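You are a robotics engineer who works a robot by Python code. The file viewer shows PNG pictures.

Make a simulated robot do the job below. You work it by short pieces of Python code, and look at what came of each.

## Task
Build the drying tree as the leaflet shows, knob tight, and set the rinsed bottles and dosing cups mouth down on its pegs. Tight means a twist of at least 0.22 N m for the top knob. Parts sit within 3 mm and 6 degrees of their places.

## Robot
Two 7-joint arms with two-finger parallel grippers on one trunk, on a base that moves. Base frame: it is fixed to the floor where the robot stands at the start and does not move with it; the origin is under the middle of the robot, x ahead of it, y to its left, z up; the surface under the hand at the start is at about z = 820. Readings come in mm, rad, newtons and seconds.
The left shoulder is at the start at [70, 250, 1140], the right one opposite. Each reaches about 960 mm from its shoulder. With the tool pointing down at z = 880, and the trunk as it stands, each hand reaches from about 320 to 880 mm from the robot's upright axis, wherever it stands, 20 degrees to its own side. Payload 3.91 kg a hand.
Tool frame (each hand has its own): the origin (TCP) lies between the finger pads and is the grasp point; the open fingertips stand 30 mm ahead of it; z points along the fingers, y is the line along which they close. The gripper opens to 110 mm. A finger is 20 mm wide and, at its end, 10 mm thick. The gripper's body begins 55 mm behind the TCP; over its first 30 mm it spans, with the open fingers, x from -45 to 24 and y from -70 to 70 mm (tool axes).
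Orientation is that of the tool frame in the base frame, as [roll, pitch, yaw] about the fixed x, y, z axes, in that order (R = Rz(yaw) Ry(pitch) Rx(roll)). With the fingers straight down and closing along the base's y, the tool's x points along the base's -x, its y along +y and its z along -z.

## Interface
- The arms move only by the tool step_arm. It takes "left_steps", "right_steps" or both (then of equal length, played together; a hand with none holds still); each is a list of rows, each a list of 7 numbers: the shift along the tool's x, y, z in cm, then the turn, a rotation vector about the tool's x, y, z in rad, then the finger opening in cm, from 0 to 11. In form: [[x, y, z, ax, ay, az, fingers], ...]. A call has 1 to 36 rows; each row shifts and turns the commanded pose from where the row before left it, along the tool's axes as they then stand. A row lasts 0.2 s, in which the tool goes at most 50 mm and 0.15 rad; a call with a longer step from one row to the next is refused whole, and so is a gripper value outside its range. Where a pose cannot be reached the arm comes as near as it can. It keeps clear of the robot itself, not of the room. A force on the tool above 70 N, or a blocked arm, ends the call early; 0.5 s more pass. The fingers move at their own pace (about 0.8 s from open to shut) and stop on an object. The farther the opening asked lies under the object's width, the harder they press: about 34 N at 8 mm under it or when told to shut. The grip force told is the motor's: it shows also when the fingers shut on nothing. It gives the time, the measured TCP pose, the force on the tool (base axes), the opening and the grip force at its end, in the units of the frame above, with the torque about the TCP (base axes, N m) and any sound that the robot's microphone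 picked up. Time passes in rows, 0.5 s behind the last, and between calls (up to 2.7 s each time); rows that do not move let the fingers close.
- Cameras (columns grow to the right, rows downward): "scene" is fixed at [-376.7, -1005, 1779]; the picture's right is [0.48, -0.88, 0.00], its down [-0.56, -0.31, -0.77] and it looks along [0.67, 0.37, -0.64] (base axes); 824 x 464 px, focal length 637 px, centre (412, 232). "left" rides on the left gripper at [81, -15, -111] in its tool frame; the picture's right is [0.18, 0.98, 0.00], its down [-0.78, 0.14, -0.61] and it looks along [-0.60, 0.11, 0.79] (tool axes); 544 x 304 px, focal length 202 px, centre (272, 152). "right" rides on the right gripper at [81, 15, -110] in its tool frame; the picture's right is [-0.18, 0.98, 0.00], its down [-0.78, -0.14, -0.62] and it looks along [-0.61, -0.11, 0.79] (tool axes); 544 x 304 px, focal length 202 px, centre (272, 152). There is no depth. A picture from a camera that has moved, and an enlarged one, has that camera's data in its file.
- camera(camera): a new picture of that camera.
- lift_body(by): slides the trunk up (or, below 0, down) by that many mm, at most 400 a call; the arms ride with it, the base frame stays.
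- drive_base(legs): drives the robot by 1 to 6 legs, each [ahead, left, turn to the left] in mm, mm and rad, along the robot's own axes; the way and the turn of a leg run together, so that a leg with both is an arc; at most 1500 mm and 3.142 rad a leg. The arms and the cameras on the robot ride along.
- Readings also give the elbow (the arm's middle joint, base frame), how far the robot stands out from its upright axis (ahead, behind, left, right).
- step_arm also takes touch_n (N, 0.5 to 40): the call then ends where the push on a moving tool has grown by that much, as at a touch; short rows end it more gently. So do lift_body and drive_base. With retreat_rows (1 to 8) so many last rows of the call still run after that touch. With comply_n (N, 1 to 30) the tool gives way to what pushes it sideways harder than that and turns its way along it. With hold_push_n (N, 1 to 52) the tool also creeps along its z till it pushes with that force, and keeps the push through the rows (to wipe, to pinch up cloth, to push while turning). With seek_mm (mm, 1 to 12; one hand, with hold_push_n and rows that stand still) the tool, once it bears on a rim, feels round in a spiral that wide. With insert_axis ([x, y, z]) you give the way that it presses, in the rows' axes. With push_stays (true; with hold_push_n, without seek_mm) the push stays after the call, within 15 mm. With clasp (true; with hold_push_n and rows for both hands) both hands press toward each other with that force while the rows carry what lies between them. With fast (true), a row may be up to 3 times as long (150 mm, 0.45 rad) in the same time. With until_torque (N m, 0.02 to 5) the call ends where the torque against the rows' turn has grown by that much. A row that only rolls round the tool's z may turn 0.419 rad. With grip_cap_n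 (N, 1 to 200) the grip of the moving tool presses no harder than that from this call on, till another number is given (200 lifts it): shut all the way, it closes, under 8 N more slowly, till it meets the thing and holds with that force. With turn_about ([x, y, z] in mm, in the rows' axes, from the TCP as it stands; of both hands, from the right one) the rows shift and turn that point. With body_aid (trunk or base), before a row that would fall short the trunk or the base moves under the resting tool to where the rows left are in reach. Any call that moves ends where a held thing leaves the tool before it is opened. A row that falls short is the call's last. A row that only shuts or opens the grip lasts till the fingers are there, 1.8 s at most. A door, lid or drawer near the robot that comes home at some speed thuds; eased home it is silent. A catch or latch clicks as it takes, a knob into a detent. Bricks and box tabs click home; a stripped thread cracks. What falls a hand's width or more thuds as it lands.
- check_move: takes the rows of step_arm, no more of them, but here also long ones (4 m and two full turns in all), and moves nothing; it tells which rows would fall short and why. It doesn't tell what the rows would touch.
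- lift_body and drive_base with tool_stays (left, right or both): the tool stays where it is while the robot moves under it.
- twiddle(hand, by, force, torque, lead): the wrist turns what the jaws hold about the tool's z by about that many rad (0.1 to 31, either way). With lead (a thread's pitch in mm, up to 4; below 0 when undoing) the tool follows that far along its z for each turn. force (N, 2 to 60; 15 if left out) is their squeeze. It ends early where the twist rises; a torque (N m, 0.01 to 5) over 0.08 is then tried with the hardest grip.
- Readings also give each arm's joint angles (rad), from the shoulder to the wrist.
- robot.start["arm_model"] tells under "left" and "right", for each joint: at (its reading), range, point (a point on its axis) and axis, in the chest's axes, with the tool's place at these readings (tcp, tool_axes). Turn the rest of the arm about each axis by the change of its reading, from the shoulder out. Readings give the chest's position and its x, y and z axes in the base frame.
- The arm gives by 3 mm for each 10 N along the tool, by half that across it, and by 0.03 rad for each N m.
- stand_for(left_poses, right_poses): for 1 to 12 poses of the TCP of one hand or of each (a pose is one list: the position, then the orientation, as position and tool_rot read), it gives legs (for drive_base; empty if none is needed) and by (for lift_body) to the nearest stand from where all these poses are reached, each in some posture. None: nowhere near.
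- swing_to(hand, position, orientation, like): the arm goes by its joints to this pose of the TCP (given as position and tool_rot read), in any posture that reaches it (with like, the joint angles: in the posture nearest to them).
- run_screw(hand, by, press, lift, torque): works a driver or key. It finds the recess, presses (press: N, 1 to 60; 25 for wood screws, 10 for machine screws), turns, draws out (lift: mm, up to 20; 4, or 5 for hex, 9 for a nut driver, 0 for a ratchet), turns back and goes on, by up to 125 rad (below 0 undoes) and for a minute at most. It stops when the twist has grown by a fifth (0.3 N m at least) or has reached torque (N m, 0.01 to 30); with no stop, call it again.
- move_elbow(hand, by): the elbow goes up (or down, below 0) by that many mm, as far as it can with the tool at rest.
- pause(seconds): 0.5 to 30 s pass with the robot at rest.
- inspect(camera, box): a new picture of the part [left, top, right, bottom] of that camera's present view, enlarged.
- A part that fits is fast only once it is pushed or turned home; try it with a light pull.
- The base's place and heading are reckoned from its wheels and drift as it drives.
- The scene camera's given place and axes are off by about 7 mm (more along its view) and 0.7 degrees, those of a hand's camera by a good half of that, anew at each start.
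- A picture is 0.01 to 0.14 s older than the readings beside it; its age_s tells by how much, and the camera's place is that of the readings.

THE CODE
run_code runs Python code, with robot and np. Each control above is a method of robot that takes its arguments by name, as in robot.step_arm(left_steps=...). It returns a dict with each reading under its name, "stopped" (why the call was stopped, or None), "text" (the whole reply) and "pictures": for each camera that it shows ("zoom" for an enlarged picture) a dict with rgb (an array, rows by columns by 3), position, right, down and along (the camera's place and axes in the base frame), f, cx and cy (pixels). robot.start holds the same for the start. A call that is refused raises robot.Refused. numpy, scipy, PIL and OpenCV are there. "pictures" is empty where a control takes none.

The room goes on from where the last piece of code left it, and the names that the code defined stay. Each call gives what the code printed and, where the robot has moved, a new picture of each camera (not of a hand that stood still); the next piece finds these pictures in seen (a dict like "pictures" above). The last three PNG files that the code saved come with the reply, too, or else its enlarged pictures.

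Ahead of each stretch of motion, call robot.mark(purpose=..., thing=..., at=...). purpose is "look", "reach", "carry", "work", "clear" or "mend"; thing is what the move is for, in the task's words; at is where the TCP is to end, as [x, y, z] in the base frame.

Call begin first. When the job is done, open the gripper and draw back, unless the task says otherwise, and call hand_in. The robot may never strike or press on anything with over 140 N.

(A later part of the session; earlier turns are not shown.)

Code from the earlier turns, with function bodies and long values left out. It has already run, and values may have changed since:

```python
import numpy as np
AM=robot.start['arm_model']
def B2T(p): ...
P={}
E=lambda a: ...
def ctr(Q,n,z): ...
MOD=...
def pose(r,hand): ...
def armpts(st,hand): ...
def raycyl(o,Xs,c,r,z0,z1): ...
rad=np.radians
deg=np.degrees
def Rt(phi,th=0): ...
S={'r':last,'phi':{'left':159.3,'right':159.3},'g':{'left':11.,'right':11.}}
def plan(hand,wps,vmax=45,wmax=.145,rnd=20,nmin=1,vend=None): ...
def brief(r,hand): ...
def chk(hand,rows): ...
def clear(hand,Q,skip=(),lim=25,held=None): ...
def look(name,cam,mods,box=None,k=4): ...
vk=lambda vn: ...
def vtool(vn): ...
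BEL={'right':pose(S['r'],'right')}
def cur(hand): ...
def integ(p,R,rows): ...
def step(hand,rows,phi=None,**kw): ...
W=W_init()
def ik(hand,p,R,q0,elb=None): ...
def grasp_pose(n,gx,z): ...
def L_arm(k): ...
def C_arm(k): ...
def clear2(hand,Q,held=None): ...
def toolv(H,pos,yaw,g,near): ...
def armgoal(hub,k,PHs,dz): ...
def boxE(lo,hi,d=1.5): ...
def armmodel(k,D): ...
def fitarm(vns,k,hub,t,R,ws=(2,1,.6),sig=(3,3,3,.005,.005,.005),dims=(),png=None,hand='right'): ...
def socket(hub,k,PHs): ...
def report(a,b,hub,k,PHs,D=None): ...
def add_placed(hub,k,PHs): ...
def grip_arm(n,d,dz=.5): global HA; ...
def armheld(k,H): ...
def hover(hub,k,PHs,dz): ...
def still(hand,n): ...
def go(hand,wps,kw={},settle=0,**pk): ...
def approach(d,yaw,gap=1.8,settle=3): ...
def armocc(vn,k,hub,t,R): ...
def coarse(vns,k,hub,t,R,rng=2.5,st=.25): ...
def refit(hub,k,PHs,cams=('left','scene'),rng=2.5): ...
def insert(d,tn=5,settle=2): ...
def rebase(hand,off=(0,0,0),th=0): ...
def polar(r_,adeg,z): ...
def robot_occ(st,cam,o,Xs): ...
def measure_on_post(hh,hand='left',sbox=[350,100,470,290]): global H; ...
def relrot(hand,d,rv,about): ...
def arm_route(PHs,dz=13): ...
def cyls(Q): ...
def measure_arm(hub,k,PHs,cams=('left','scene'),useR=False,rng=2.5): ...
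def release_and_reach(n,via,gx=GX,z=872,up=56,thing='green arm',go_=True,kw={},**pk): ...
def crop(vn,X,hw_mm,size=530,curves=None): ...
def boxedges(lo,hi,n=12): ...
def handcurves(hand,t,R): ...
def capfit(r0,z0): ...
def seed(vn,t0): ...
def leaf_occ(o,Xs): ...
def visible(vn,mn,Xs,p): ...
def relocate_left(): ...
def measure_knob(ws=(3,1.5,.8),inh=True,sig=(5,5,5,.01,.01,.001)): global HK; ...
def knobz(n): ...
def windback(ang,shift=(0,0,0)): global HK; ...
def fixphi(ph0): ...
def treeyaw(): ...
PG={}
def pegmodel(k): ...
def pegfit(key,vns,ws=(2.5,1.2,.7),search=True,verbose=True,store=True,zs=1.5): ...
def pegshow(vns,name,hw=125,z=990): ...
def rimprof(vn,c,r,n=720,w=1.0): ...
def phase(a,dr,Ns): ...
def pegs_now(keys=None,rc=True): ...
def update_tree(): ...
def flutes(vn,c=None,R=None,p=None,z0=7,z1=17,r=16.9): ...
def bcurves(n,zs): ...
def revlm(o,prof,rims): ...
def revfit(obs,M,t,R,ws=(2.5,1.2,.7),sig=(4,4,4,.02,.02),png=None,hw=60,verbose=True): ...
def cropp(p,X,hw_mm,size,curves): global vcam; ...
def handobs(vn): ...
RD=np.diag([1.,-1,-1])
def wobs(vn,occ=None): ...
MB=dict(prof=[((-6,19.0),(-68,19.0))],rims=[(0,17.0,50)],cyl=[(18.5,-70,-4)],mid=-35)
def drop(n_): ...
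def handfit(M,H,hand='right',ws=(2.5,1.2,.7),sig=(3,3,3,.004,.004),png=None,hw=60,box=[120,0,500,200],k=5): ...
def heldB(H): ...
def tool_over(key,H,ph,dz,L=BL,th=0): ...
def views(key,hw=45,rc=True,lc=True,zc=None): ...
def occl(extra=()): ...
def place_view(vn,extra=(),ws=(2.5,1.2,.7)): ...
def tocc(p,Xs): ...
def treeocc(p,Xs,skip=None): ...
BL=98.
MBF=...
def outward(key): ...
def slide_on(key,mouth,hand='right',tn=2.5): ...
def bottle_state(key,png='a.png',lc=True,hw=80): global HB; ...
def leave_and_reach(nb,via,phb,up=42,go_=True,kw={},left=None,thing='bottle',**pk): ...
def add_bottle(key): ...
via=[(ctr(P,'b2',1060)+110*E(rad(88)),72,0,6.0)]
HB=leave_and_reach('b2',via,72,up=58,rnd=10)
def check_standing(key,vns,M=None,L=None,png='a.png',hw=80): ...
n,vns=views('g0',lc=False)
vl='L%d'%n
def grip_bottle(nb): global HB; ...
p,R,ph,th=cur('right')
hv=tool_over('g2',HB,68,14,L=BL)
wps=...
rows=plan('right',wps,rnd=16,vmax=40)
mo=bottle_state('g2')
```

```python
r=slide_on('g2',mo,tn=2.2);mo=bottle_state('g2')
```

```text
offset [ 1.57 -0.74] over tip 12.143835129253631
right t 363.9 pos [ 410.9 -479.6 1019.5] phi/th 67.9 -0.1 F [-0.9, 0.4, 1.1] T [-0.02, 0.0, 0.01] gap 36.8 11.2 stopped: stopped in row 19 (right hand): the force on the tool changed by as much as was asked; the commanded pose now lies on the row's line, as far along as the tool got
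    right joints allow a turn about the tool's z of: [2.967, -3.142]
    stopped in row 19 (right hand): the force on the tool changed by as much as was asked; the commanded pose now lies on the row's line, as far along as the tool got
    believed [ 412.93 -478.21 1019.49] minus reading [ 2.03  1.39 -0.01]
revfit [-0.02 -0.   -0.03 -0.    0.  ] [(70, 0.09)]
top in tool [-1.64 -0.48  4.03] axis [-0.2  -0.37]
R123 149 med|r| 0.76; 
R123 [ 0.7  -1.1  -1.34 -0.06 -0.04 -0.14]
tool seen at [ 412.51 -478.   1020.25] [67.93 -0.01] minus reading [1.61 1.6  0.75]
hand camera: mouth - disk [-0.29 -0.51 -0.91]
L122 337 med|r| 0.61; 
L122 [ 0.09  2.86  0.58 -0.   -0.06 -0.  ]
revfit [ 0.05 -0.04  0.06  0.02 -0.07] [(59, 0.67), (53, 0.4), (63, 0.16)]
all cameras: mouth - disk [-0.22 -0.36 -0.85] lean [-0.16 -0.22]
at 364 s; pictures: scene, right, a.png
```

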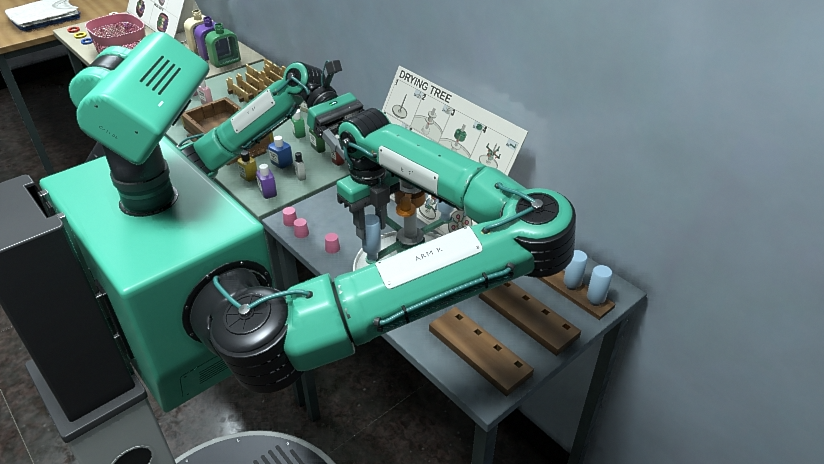

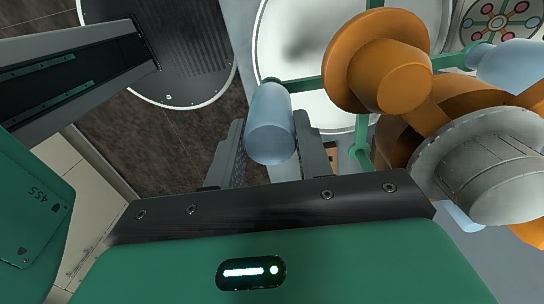

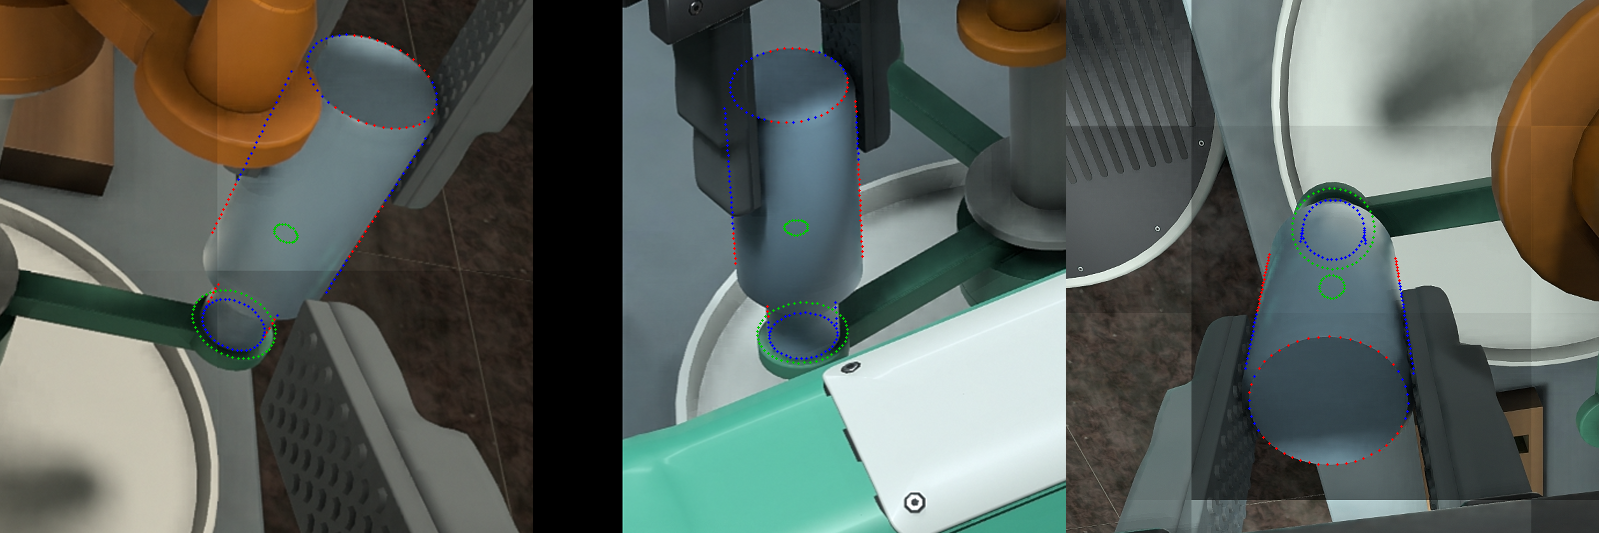

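```python
add_bottle('g2');revfit.extra=None
via=[(polar(100,185,1128),68,0,5.6),(polar(130,-100,1120),70,0,6.0)]
leave_and_reach('b3',via,72,up=75,go_=False,rnd=10)
HB=leave_and_reach('b3',via,72,up=75,rnd=10)
def side_views():
    n,vns=views('g0',lc=False);vl='L%d'%n;look(vl,'left',[],[100,0,440,220],5)
    for k,k0 in zip(vk(vl),vk('L122')): P[k]=P[k0]
    place_view(vl);return [vl]+vns
vns=side_views();check_standing('g2',vns)
```

```text
17 every row is in reach
clearance {('fing', 'Po1'): (22.0, 1.0), ('fing', 'Po2'): (14.5, 3.1), ('fing', 'Bg2'): (7.7, 0.0), ('body', 'Po1'): (17.3, 0.0), ('body', 'Po2'): (16.5, 0.0), ('fing', 'b3'): (10.6, 15.6)}
to other hand 61.9
17 every row is in reach
clearance {('fing', 'Po1'): (22.0, 1.0), ('fing', 'Po2'): (14.5, 3.1), ('fing', 'Bg2'): (7.7, 0.0), ('body', 'Po1'): (17.3, 0.0), ('body', 'Po2'): (16.5, 0.0), ('fing', 'b3'): (10.6, 15.6)}
to other hand 61.9
right t 364.6 pos [ 411.7 -478.7 1019. ] phi/th 67.9 -0.1 F [-1.2, -0.3, 0.1] T [-0.01, 0.0, 0.03] gap 54.6 0.0 stopped: None
    right joints allow a turn about the tool's z of: [2.967, -3.142]
    believed [ 412.51 -478.   1020.25] minus reading [0.81 0.7  1.25]
right t 369.0 pos [ 614.8 -840.   921. ] phi/th 72.1 -0.1 F [-0.1, 0.3, 0.8] T [-0.03, 0.0, 0.01] gap 59.4 0.0 stopped: None
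    right joints allow a turn about the tool's z of: [4.014, -1.92]
    believed [ 615.23 -840.82  918.5 ] minus reading [ 0.43 -0.82 -2.5 ]
revfit [-0.93 -0.39 -2.36  0.05 -0.15] [(107, 0.12)]
top in tool [-2.63 -0.01  5.86] axis [-0.15  0.05]
L125 386 med|r| 0.68; 
L125 [ 0.19  2.63  0.43 -0.05 -0.1   0.01]
revfit [ 0.35 -0.48 -0.25 -0.27 -0.97] [(106, 0.38), (141, 0.57)]
g2 mouth - disk [ 0.46 -0.33 -0.24] lean [-0.97  0.27]
at 369 s; pictures: scene, right, b.png, a.png
```

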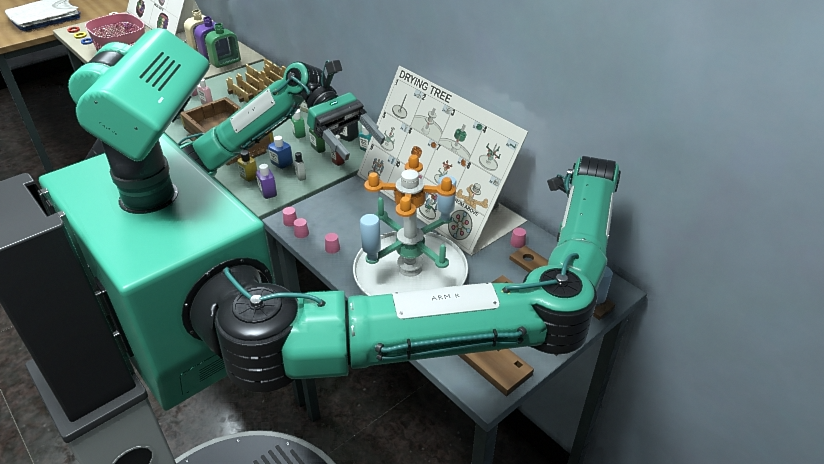

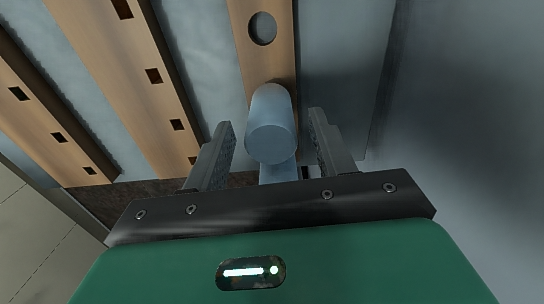

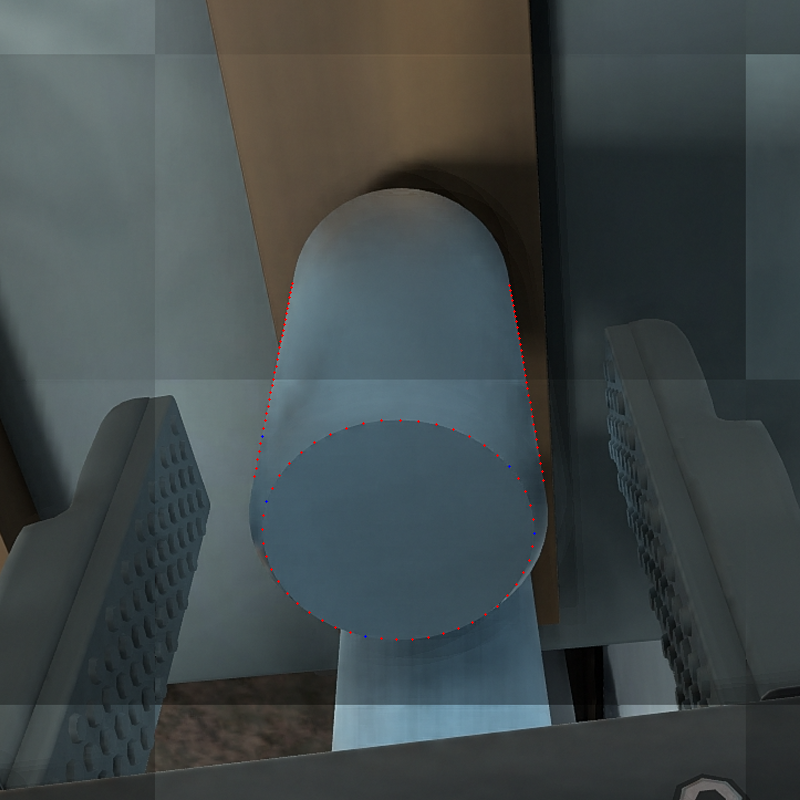

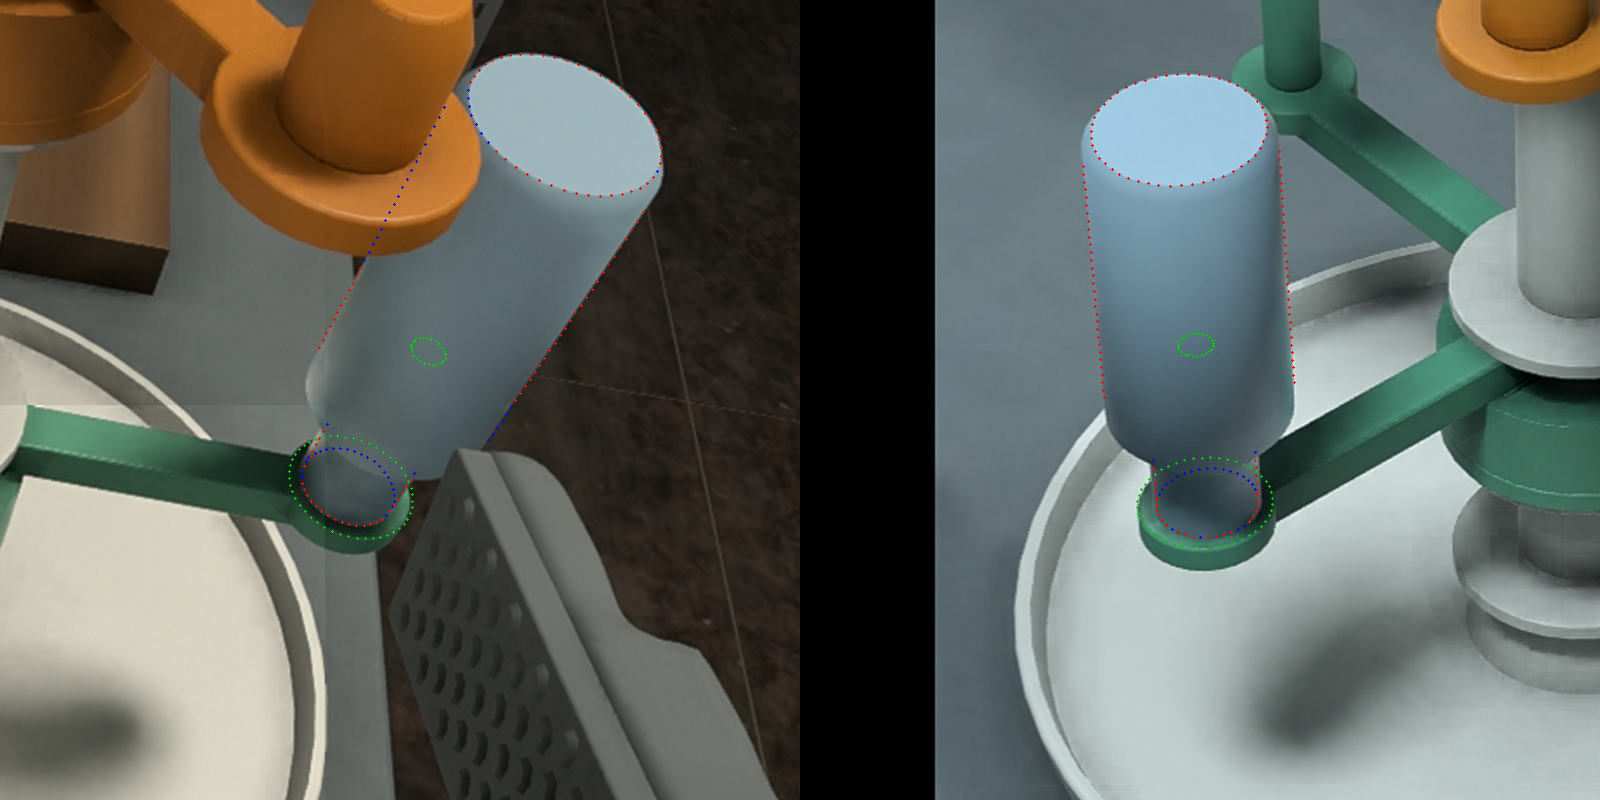

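```python
grip_bottle('b3')
p,R,ph,th=cur('right');hv=tool_over('g3',HB,68,14,L=BL)
wps=[(p+[0,0,45],ph,0,3.35),(polar(190,-95,hv[2]+10),69,0,3.35),(hv+[0,0,8]+8*outward('g3'),68,0,3.35),(hv,68,0,3.35)]
rows=plan('right',wps,rnd=16,vmax=40);print(hv,len(rows),chk('right',rows));clear('right',plan.Q,held=heldB(HB),lim=30);clear2('right',plan.Q,held=heldB(HB))
clear('right',[[*(hv-[0,0,57]),68,0,5.4]],lim=30)
```

```text
right t 369.7 pos [ 615.2 -842.   917.5] phi/th 72.1 -0.1 F [0.7, 0.2, 2.9] T [0.02, 0.05, -0.02] gap 36.4 10.3 stopped: None
    right joints allow a turn about the tool's z of: [4.014, -1.92]
    believed [ 615.35 -841.64  916.05] minus reading [ 0.15  0.36 -1.45]
revfit [-0.27  0.03 -1.29 -0.04 -0.18] [(67, 0.13)]
top in tool [-1.97 -0.45  4.29] axis [-0.18 -0.04]
[ 467.38 -606.53 1077.42] 11 every row is in reach
clearance {('held', 'b4'): (21.7, 0.0), ('held', 'brack'): (-4.3, 0.3), ('held', 'table'): (0.7, 0.0), ('held', 'Pg3'): (14.9, 10.9), ('fing', 'Po3'): (24.9, 10.9), ('fing', 'Po2'): (28.3, 10.9)}
to other hand 174.4
clearance {('fing', 'Po2'): (20.6, 0.0), ('fing', 'Po3'): (18.2, 0.0), ('body', 'Po2'): (15.9, 0.0), ('body', 'Po3'): (13.9, 0.0)}
at 370 s; pictures: scene, right, b.png
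```

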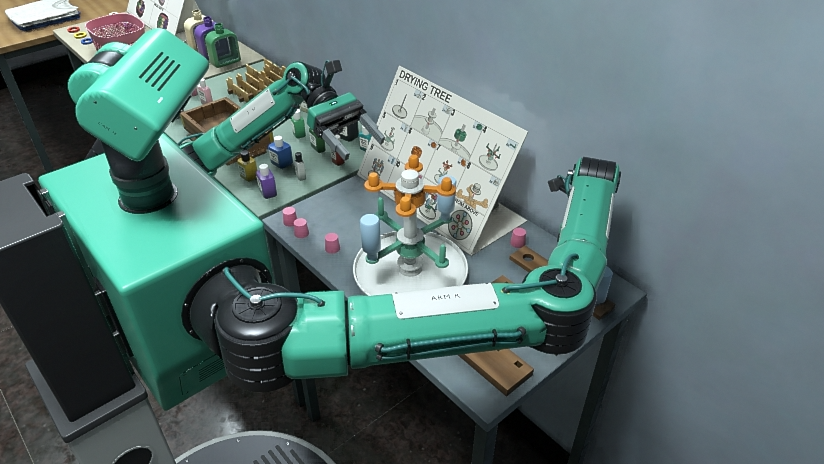

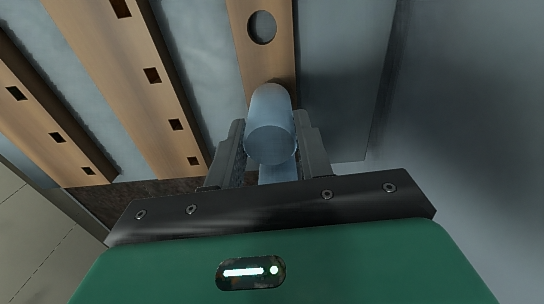

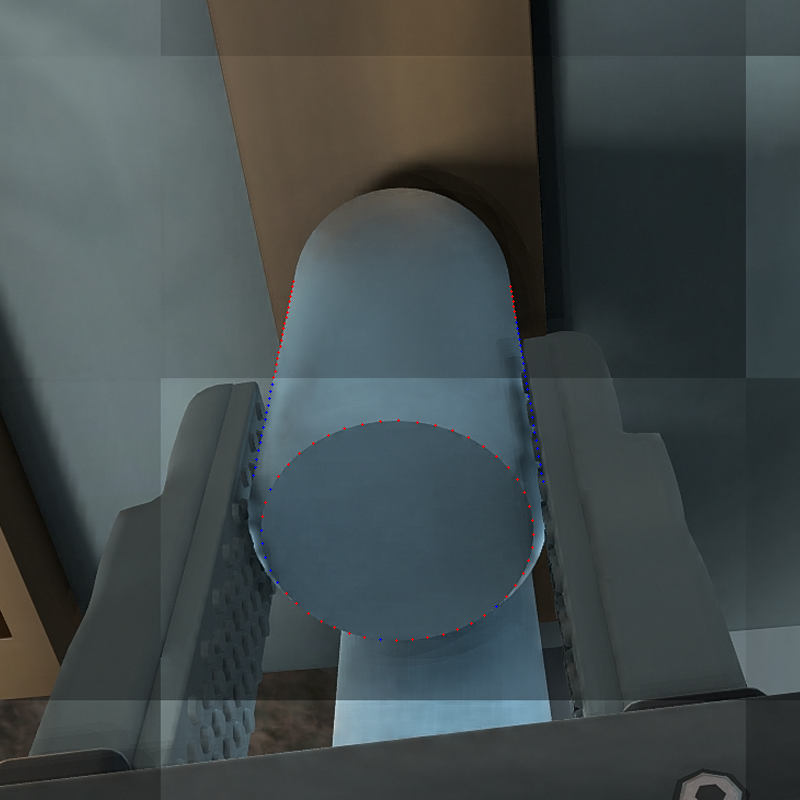

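```python
robot.mark(purpose='carry',thing='bottle',at=list(hv-[0,0,56]))
r=go('right',wps,rnd=16,vmax=40,settle=2)
mo=bottle_state('g3')
```

```text
right t 372.7 pos [ 462.6 -608.7 1073.9] phi/th 68.0 -0.0 F [0.3, 0.0, 0.0] T [0.01, 0.04, -0.02] gap 36.4 9.9 stopped: None
    right joints allow a turn about the tool's z of: [3.316, -2.618]
    believed [ 467.38 -606.53 1077.42] minus reading [4.78 2.17 3.52]
revfit [ 0.04 -0.01  0.02 -0.   -0.02] [(64, 0.08)]
top in tool [-1.94 -0.44  4.27] axis [-0.2  -0.04]
R128 220 med|r| 0.72; 
R128 [-2.22 -1.16  0.2  -0.18  0.05  0.01]
tool seen at [ 464.83 -607.67 1072.71] [68.02 -0.1 ] minus reading [ 2.23  1.03 -1.19]
hand camera: mouth - disk [-2.28 -1.35 51.44]
L127 375 med|r| 0.71; 
L127 [ 0.18  2.67  0.62 -0.04 -0.07  0.04]
revfit [ 0.13 -0.1   0.26  0.06  0.1 ] [(10, 0.98), (91, 0.61), (70, 0.23)]
all cameras: mouth - disk [-2.29 -1.39 51.7 ] lean [-0.15  0.06]
at 373 s; pictures: scene, right, a.png
```

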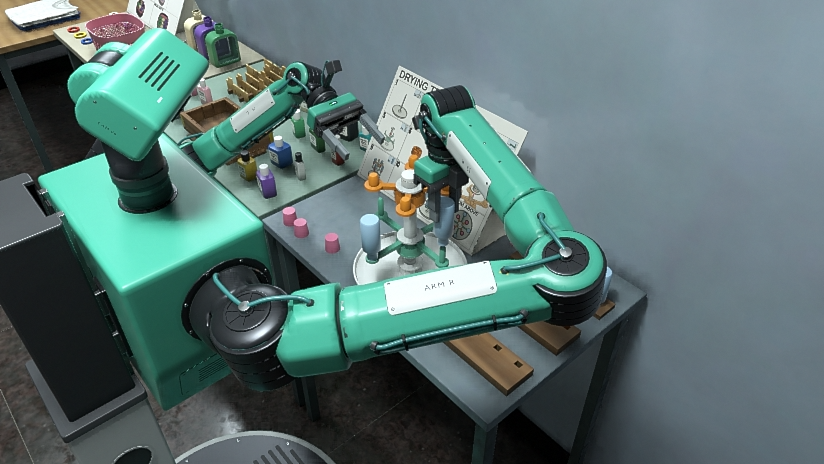

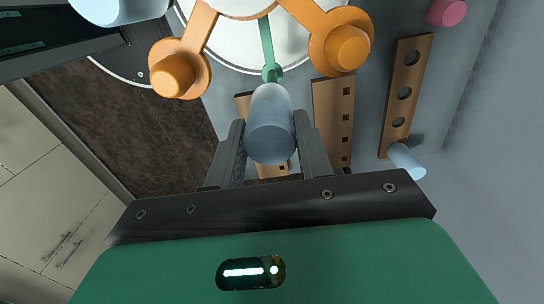

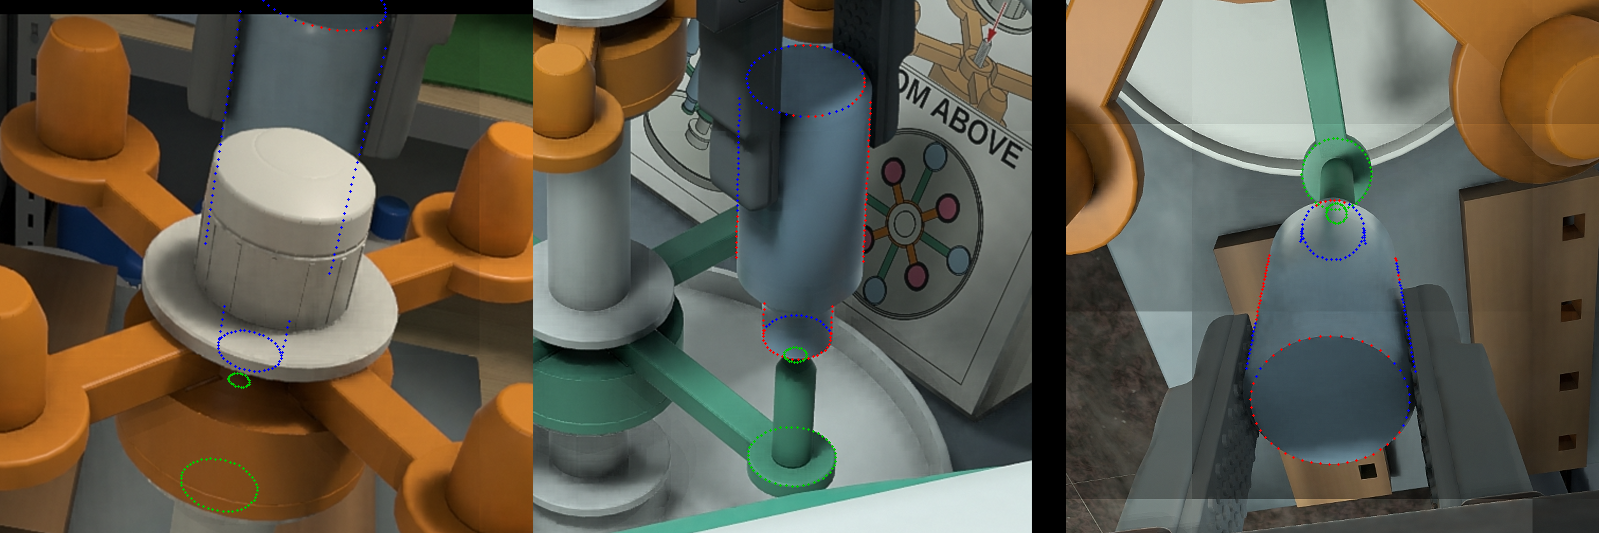

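```python
r=slide_on('g3',mo,tn=2.2);mo=bottle_state('g3',lc=False)
```

```text
offset [-2.18 -1.11] over tip 9.574056364960171
right t 377.1 pos [ 466.4 -607.4 1018.9] phi/th 68.0 0.0 F [-0.5, -0.2, 1.9] T [-0.01, 0.0, 0.04] gap 36.4 10.5 stopped: stopped in row 20 (right hand): the force on the tool changed by as much as was asked; the commanded pose now lies on the row's line, as far along as the tool got
    right joints allow a turn about the tool's z of: [3.316, -2.618]
    stopped in row 20 (right hand): the force on the tool changed by as much as was asked; the commanded pose now lies on the row's line, as far along as the tool got
    believed [ 468.63 -606.37 1017.71] minus reading [ 2.23  1.03 -1.19]
revfit [ 0.01 -0.    0.02  0.01 -0.01] [(67, 0.1)]
top in tool [-1.93 -0.43  4.25] axis [-0.21 -0.03]
R130 133 med|r| 0.62; 
R130 [-0.72 -2.15  0.53 -0.16  0.03 -0.06]
tool seen at [ 468.23 -606.86 1019.82] [68.1  -0.08] minus reading [1.83 0.54 0.92]
hand camera: mouth - disk [ 1.04 -0.44 -1.43]
revfit [ 0.2  -0.07  0.3   0.    0.04] [(65, 0.45), (60, 0.22)]
all cameras: mouth - disk [ 1.15 -0.34 -1.13] lean [-0.17 -0.03]
at 377 s; pictures: scene, right, a.png
```

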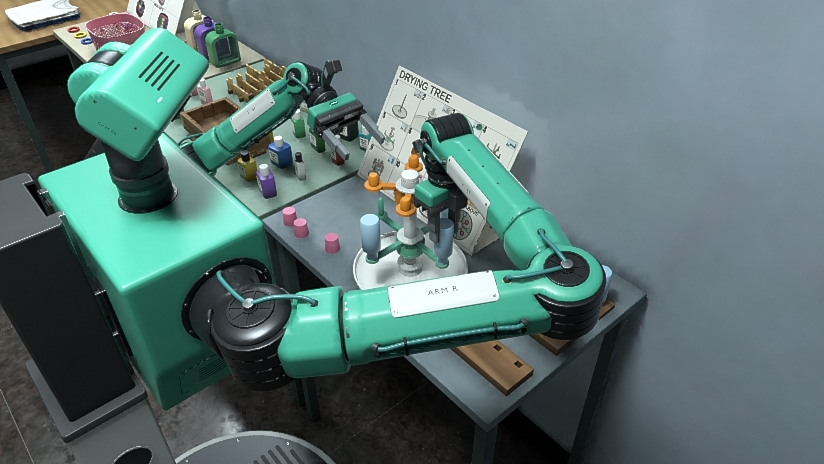

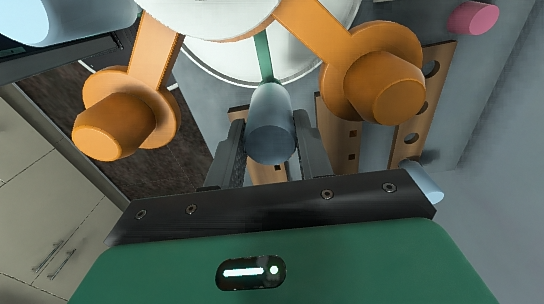

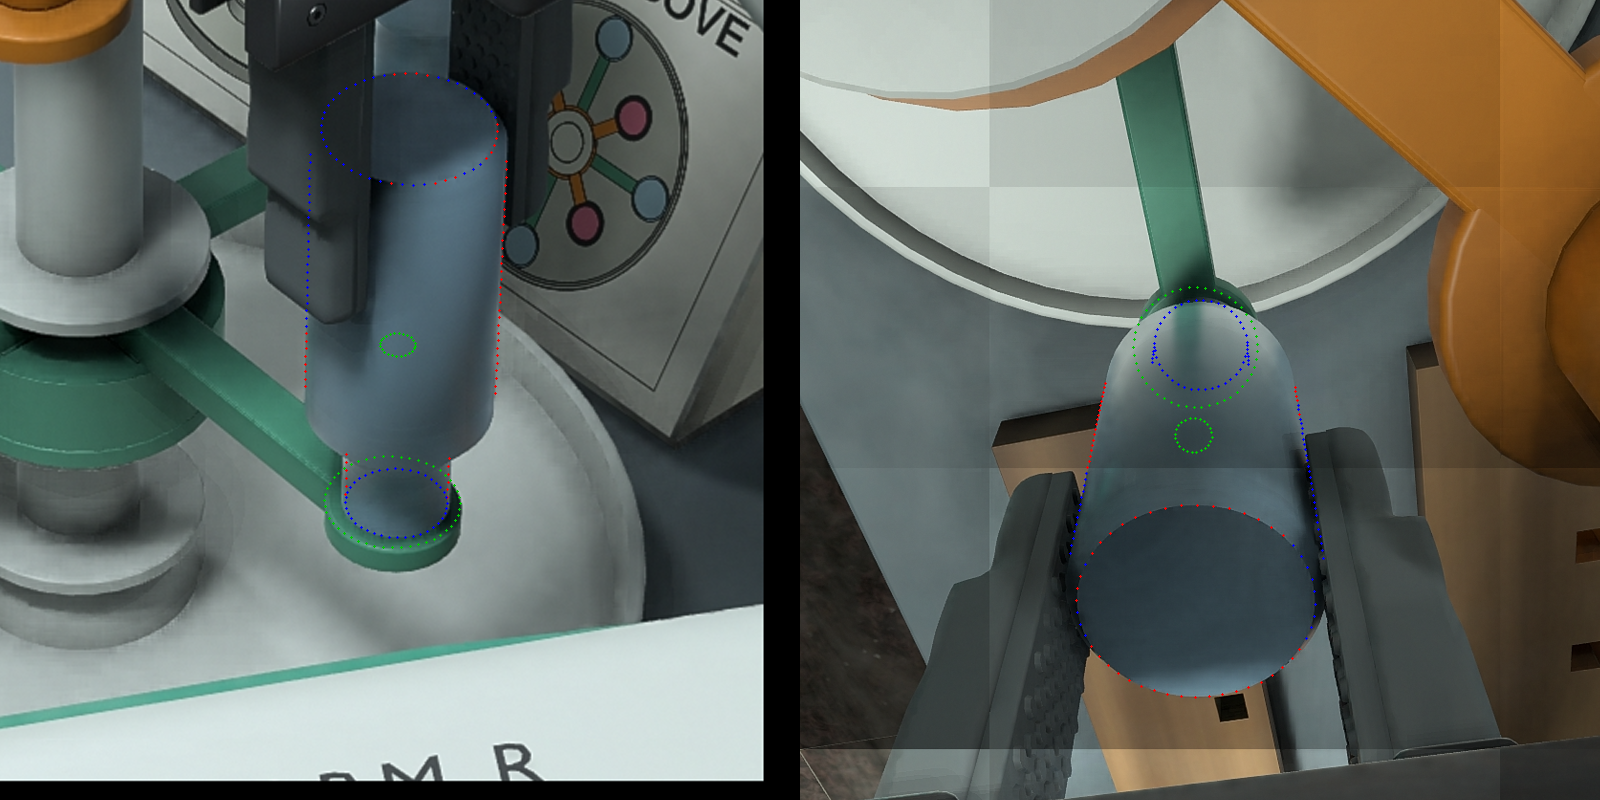

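```python
add_bottle('g3');revfit.extra=None
print(np.round(AM['left']['range'],2))
BEL['left']=vtool('L127');pl,Rl,phl,thl=cur('left');print(pl,phl,thl)
hC=ctr(P,'cupC',945)
wl=[(pl+45*E(rad(80))+[0,0,5],phl,58,7.5),(hC+[5,-25,75],249.6,14,5.6),(hC,249.6,0,5.2)]
rowsL=plan('left',wl,rnd=16,vmax=36);QL=plan.Q.copy();print(len(rowsL),chk('left',rowsL));clear('left',QL,lim=50)
q=np.array(S['r']['left_joint angles'])
for k in range(len(QL)):
    q,e=ik('left',QL[k,:3],Rt(*QL[k,3:5]),q);st=dict(S['r']);st['left_joint angles']=list(q);J=armpts(st,'left');print(k,np.round(q,2),round(e,1),np.round(B2T(J[3])),np.round(B2T(J[5])))
```

```text
[[-1.15  2.97]
 [-0.4   2.57]
 [-2.57  2.57]
 [ 0.03  2.51]
 [-2.86  2.86]
 [-2.01  2.01]
 [-3.    3.  ]]
[ 561.48 -357.43 1081.74] 249.49166830527872 69.80615202025822
11 every row is in reach
clearance {}
0 [ 0.75  0.72 -0.42  1.99 -1.21  1.26 -0.64] 0.0 [424. 232. 928.] [ 651.   39. 1147.]
1 [ 0.78  0.76 -0.42  1.99 -1.21  1.32 -0.62] 0.0 [423. 245. 942.] [ 648.   50. 1162.]
2 [ 0.82  0.82 -0.44  2.   -1.22  1.4  -0.6 ] 0.0 [420. 262. 964.] [ 642.   63. 1183.]
3 [ 0.86  0.88 -0.46  2.03 -1.24  1.48 -0.58] 0.0 [413. 276. 981.] [ 630.   67. 1196.]
4 [ 0.88  0.92 -0.5   2.07 -1.28  1.56 -0.55] 0.0 [406. 288. 995.] [ 617.   65. 1203.]
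5 [ 0.91  0.96 -0.53  2.11 -1.32  1.63 -0.53] 0.0 [ 400.  297. 1007.] [ 603.   60. 1208.]
6 [ 0.93  1.   -0.57  2.15 -1.36  1.71 -0.51] 0.0 [ 395.  305. 1018.] [ 589.   54. 1209.]
7 [ 0.95  1.02 -0.61  2.2  -1.41  1.79 -0.49] 0.0 [ 390.  311. 1026.] [ 576.   46. 1207.]
8 [ 0.95  1.05 -0.66  2.24 -1.48  1.84 -0.48] 0.0 [ 384.  315. 1029.] [ 565.   37. 1195.]
9 [ 0.92  1.06 -0.72  2.27 -1.59  1.87 -0.48] 0.0 [ 378.  317. 1025.] [ 559.   26. 1167.]
10 [ 0.9   1.06 -0.76  2.29 -1.67  1.89 -0.48] 0.0 [ 374.  317. 1021.] [ 555.   19. 1146.]
11 [ 0.88  1.06 -0.79  2.3  -1.71  1.9  -0.48] 0.0 [ 372.  317. 1019.] [ 553.   15. 1135.]
at 377 s; pictures: scene
```

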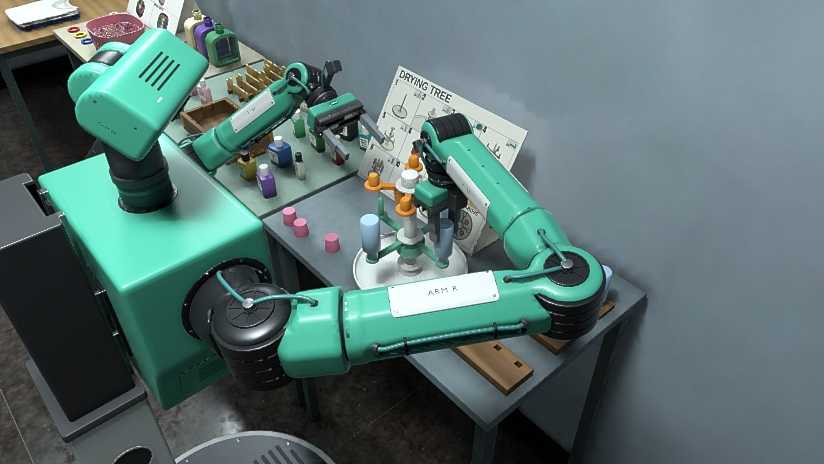

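```python
def step2(rl,rr,phl=None,phr=None,**kw):
    n=max(len(rl),len(rr));rl=rl+[[0,0,0,0,0,0,rl[-1][6]]]*(n-len(rl));rr=rr+[[0,0,0,0,0,0,rr[-1][6]]]*(n-len(rr))
    t=robot.check_move(left_steps=rl,right_steps=rr)['text']
    if 'short' in t: print(t);raise Exception('not reachable')
    before={h:pose(S['r'],h) for h in('left','right')};r=robot.step_arm(left_steps=rl,right_steps=rr,**kw);S['r']=r
    for h,rows,ph in(('left',rl,phl),('right',rr,phr)):
        S['g'][h]=rows[-1][6];p,R=BEL[h];a,Ra=pose(r,h)
        if ph is not None: S['phi'][h]=ph
        BEL[h]=(p+a-before[h][0],Ra@before[h][1].T@R) if r['stopped'] else integ(p,R,rows)
        brief(r,h)
    return r
p,R,ph,th=cur('right');gb=ctr(P,'b4',916.5)
wr=[(p+[0,0,58],ph,0,5.4),(polar(185,-98,1072),70,0,6.0),(gb+[0,0,56],72,0,6.0),(gb+[0,0,1],72,0,6.0)]
S['g']['right']=5.4;rowsR=plan('right',wr,rnd=10,vmax=42);clear('right',plan.Q,lim=22);rowsL=plan('left',wl,rnd=16,vmax=36,nmin=len(rowsR));print(len(rowsR),len(rowsL))
print(robot.check_move(left_steps=rowsL,right_steps=rowsR+[[0,0,0,0,0,0,6]]*(len(rowsL)-len(rowsR)))['text'])
robot.mark(purpose='clear',thing='bottle',at=list(p+[0,0,58]));step('right',[[0,0,0,0,0,0,5.4]])
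robot.mark(purpose='reach',thing='bottle',at=list(gb));r=step2(rowsL,rowsR,249.6,72);print(r['left_elbow'],r['left_joint angles'])
HB=handfit(MB,(np.array([-1.7,-.4,3.5]),RD),ws=(7,3,1.5,.7),sig=(6,6,6,.004,.004),png='b.png')[0]
n,vns=views('g0',lc=False);check_standing('g3',vns)
```

```text
clearance {('fing', 'Po2'): (20.8, 0.0), ('fing', 'Po3'): (17.9, 0.0), ('fing', 'Bg3'): (6.7, 1.0), ('body', 'Po2'): (15.8, 0.0), ('body', 'Po3'): (13.6, 0.0), ('fing', 'b4'): (10.6, 11.6)}
13 13
every row is in reach
right t 377.6 pos [ 466.7 -607.9 1019.1] phi/th 68.0 0.0 F [-0.4, 0.2, 0.3] T [-0.03, -0.01, 0.01] gap 54.4 0.1 stopped: None
    right joints allow a turn about the tool's z of: [3.316, -2.618]
    believed [ 468.23 -606.86 1019.82] minus reading [1.53 1.04 0.72]
left t 383.4 pos [ 522.8 -178.9  945.5] phi/th -110.4 0.0 F [-1.0, 0.4, -0.1] T [0.01, -0.06, 0.0] gap 52.6 0.0 stopped: None
    left joints allow a turn about the tool's z of: [2.443, -3.491]
    right joints allow a turn about the tool's z of: [4.189, -1.745]
right t 383.4 pos [ 591.  -896.5  915.6] phi/th 71.8 -0.0 F [-1.3, 0.2, -0.3] T [-0.02, -0.05, 0.0] gap 59.4 0.0 stopped: None
    left joints allow a turn about the tool's z of: [2.443, -3.491]
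    right joints allow a turn about the tool's z of: [4.189, -1.745]
[460.2, 171.6, 1034.8] [0.99, 1.107, -0.88, 2.306, -1.656, 1.854, -0.466]
revfit [ 0.06 -1.64 -0.98 -0.2   0.04] [(110, 0.08)]
top in tool [-1.64  1.24  4.48] axis [ 0.04 -0.2 ]
revfit [ 0.55 -0.74  0.64  1.05  0.04] [(143, 0.25)]
g3 mouth - disk [-0.15 -0.48  0.66] lean [ 0.04 -1.05]
at 383 s; pictures: scene, right, left, b.png, a.png
```

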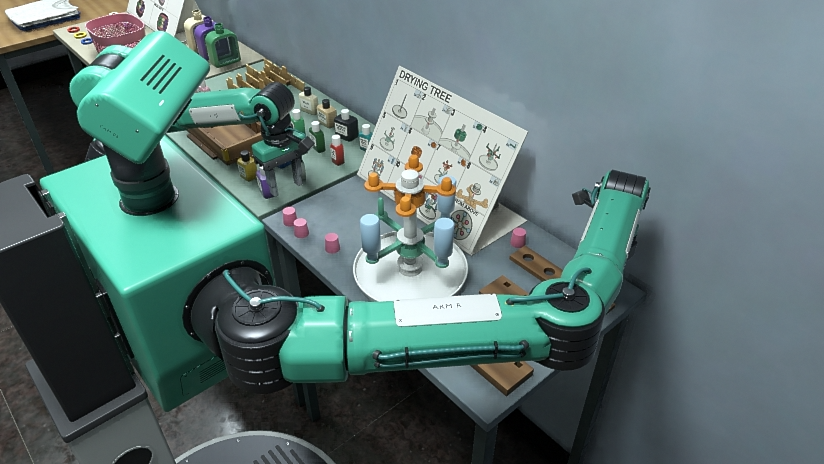

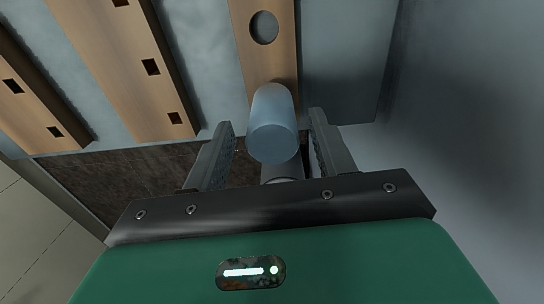

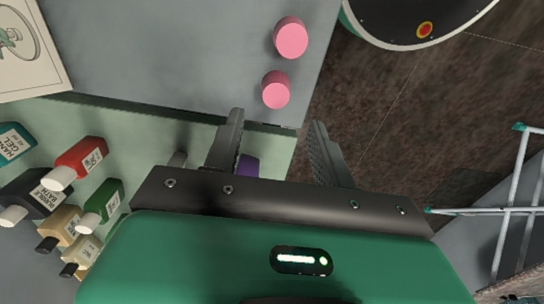

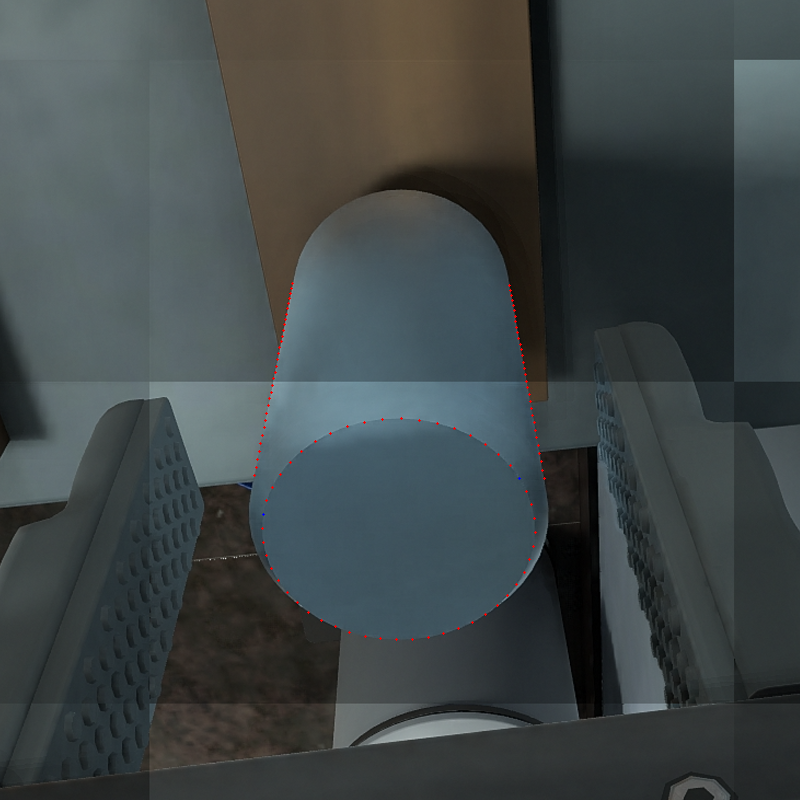

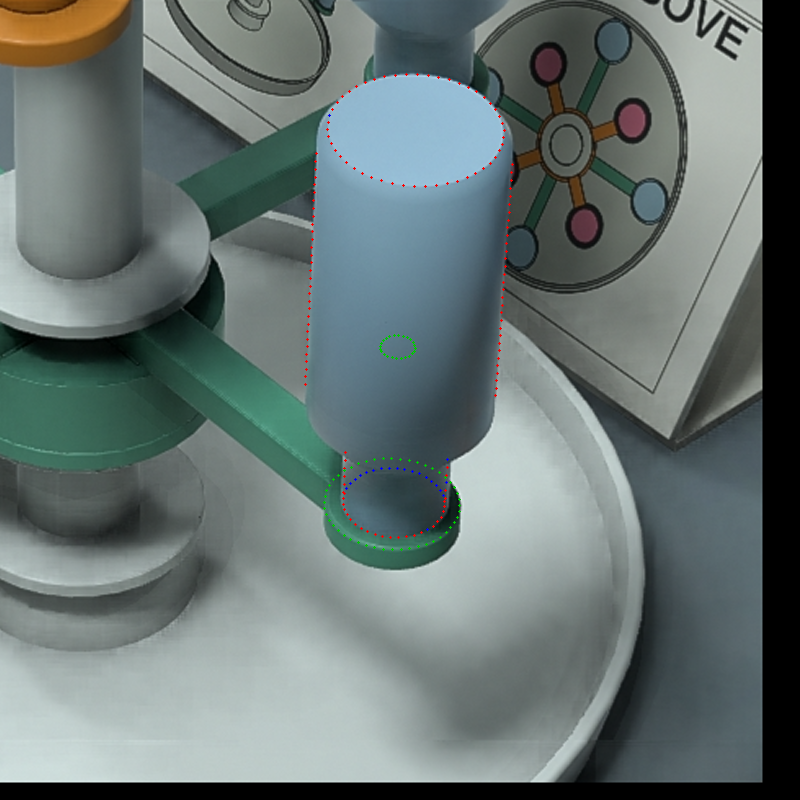

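```python
grip_bottle('b4')
p,R,ph,th=cur('right');hv=tool_over('g1',HB,68,14,L=BL)
wps=[(p+[0,0,50],ph,0,3.35),(polar(165,-68,1196),69,0,3.35),(np.r_[hv[:2]+[2,-8],1200],68,0,3.35),(hv+[0,0,50],68,0,3.35),(hv,68,0,3.35)]
rows=plan('right',wps,rnd=16,vmax=42);print(hv,len(rows),chk('right',rows));clear('right',plan.Q,held=heldB(HB),lim=35);clear2('right',plan.Q,held=heldB(HB))
clear('right',[[*(hv-[0,0,57]),68,0,5.4]],lim=30);clear2('right',[np.array([*(hv-[0,0,57]),68,0,5.4])])
q=np.array(S['r']['right_joint angles'])
for k in list(plan.Q)+[np.r_[hv-[0,0,57],68,0,0]]:
    q,e=ik('right',k[:3],Rt(*k[3:5]),q);st=dict(S['r']);st['right_joint angles']=list(q);J=armpts(st,'right')
print(np.round(q,2),np.round(J[3]),np.round(J[5]))
```

```text
right t 384.1 pos [ 594.4 -897.6  916.1] phi/th 71.7 -0.2 F [-0.8, -0.5, 1.1] T [-0.03, -0.01, -0.01] gap 36.7 10.8 stopped: None
    right joints allow a turn about the tool's z of: [4.189, -1.745]
    believed [ 595.39 -897.24  916.16] minus reading [0.99 0.36 0.06]
revfit [-0.19  0.03  0.56 -0.29 -0.15] [(68, 0.17)]
top in tool [-1.89 -0.45  2.44] axis [-0.15 -0.29]
[ 541.88 -422.05 1075.54] 20 every row is in reach
clearance {('held', 'brack'): (-4.1, 0.3), ('held', 'table'): (0.6, 0.0), ('held', 'Po3'): (27.6, 12.2), ('held', 'knobT'): (27.6, 13.9), ('held', 'Po0'): (28.2, 14.3), ('held', 'Po1'): (31.0, 19.4), ('fing', 'Po0'): (28.7, 19.7), ('fing', 'Po1'): (26.9, 19.7), ('held', 'Pg1'): (18.4, 19.7)}
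to other hand 109.8
clearance {('fing', 'Po0'): (22.2, 0.0), ('fing', 'Po1'): (20.7, 0.0), ('body', 'Po0'): (17.8, 0.0), ('body', 'Po1'): (16.1, 0.0)}
to other hand 89.2
[ 1.77  0.16 -1.6   1.61 -1.38  1.57 -0.1 ] [ 353. -741. 1207.] [ 542. -422. 1209.]
at 384 s; pictures: scene, right, b.png
```

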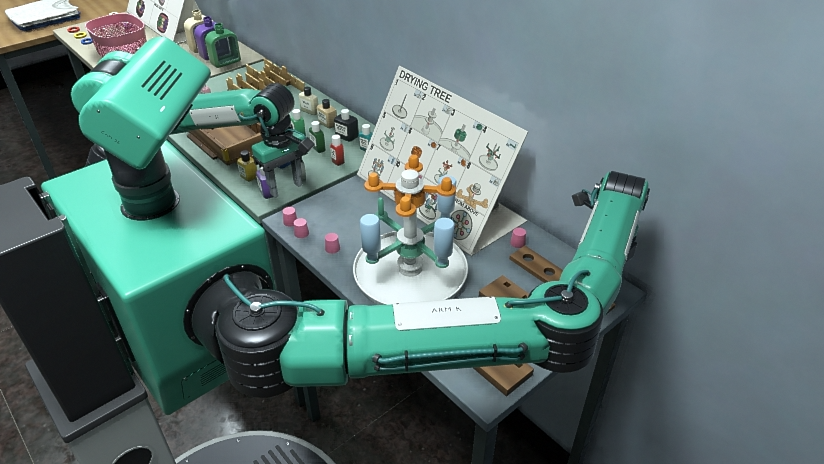

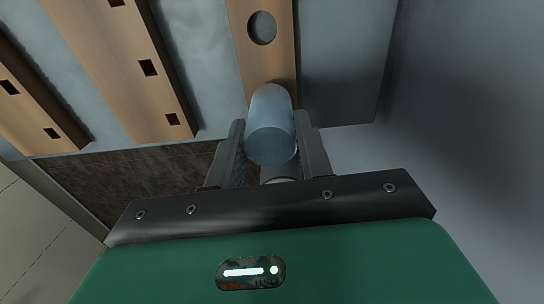

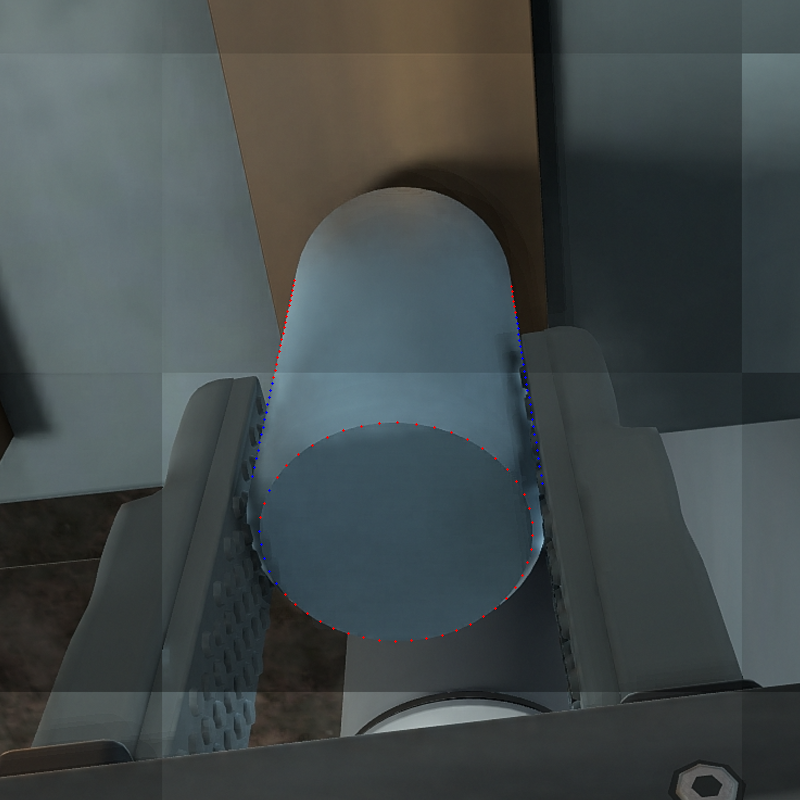

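```python
robot.mark(purpose='carry',thing='bottle',at=list(hv-[0,0,56]))
r=go('right',wps,rnd=16,vmax=42,settle=2);print(r['right_elbow'],r['left_elbow'],r['left_position'],r['chest position'])
mo=bottle_state('g1',lc=False)
```

```text
right t 389.2 pos [ 539.3 -426.1 1074.8] phi/th 68.2 0.1 F [-0.4, -0.5, -0.9] T [-0.02, 0.01, -0.01] gap 36.7 10.6 stopped: None
    right joints allow a turn about the tool's z of: [3.84, -2.793]
    believed [ 541.88 -422.05 1075.54] minus reading [2.58 4.05 0.74]
[337.5, -739.1, 1272.9] [461.9, 173.2, 1039.6] [522.1, -179.3, 946.4] [28.0, -304.4, 1135.5]
revfit [ 0.01  0.04 -0.03 -0.05 -0.06] [(68, 0.1)]
top in tool [-1.88 -0.49  2.47] axis [-0.21 -0.33]
R135 135 med|r| 0.30; 
R135 [-1.26 -1.06 -2.16  0.05  0.09  0.1 ]
tool seen at [ 540.17 -424.07 1076.19] [68.19  0.03] minus reading [0.87 2.03 1.39]
hand camera: mouth - disk [-0.94 -2.14 56.76]
revfit [ 0.01 -0.05  0.04  0.04  0.02] [(65, 0.87), (65, 0.16)]
all cameras: mouth - disk [-0.97 -2.16 56.79] lean [-0.74  0.06]
at 389 s; pictures: scene, right, a.png
```

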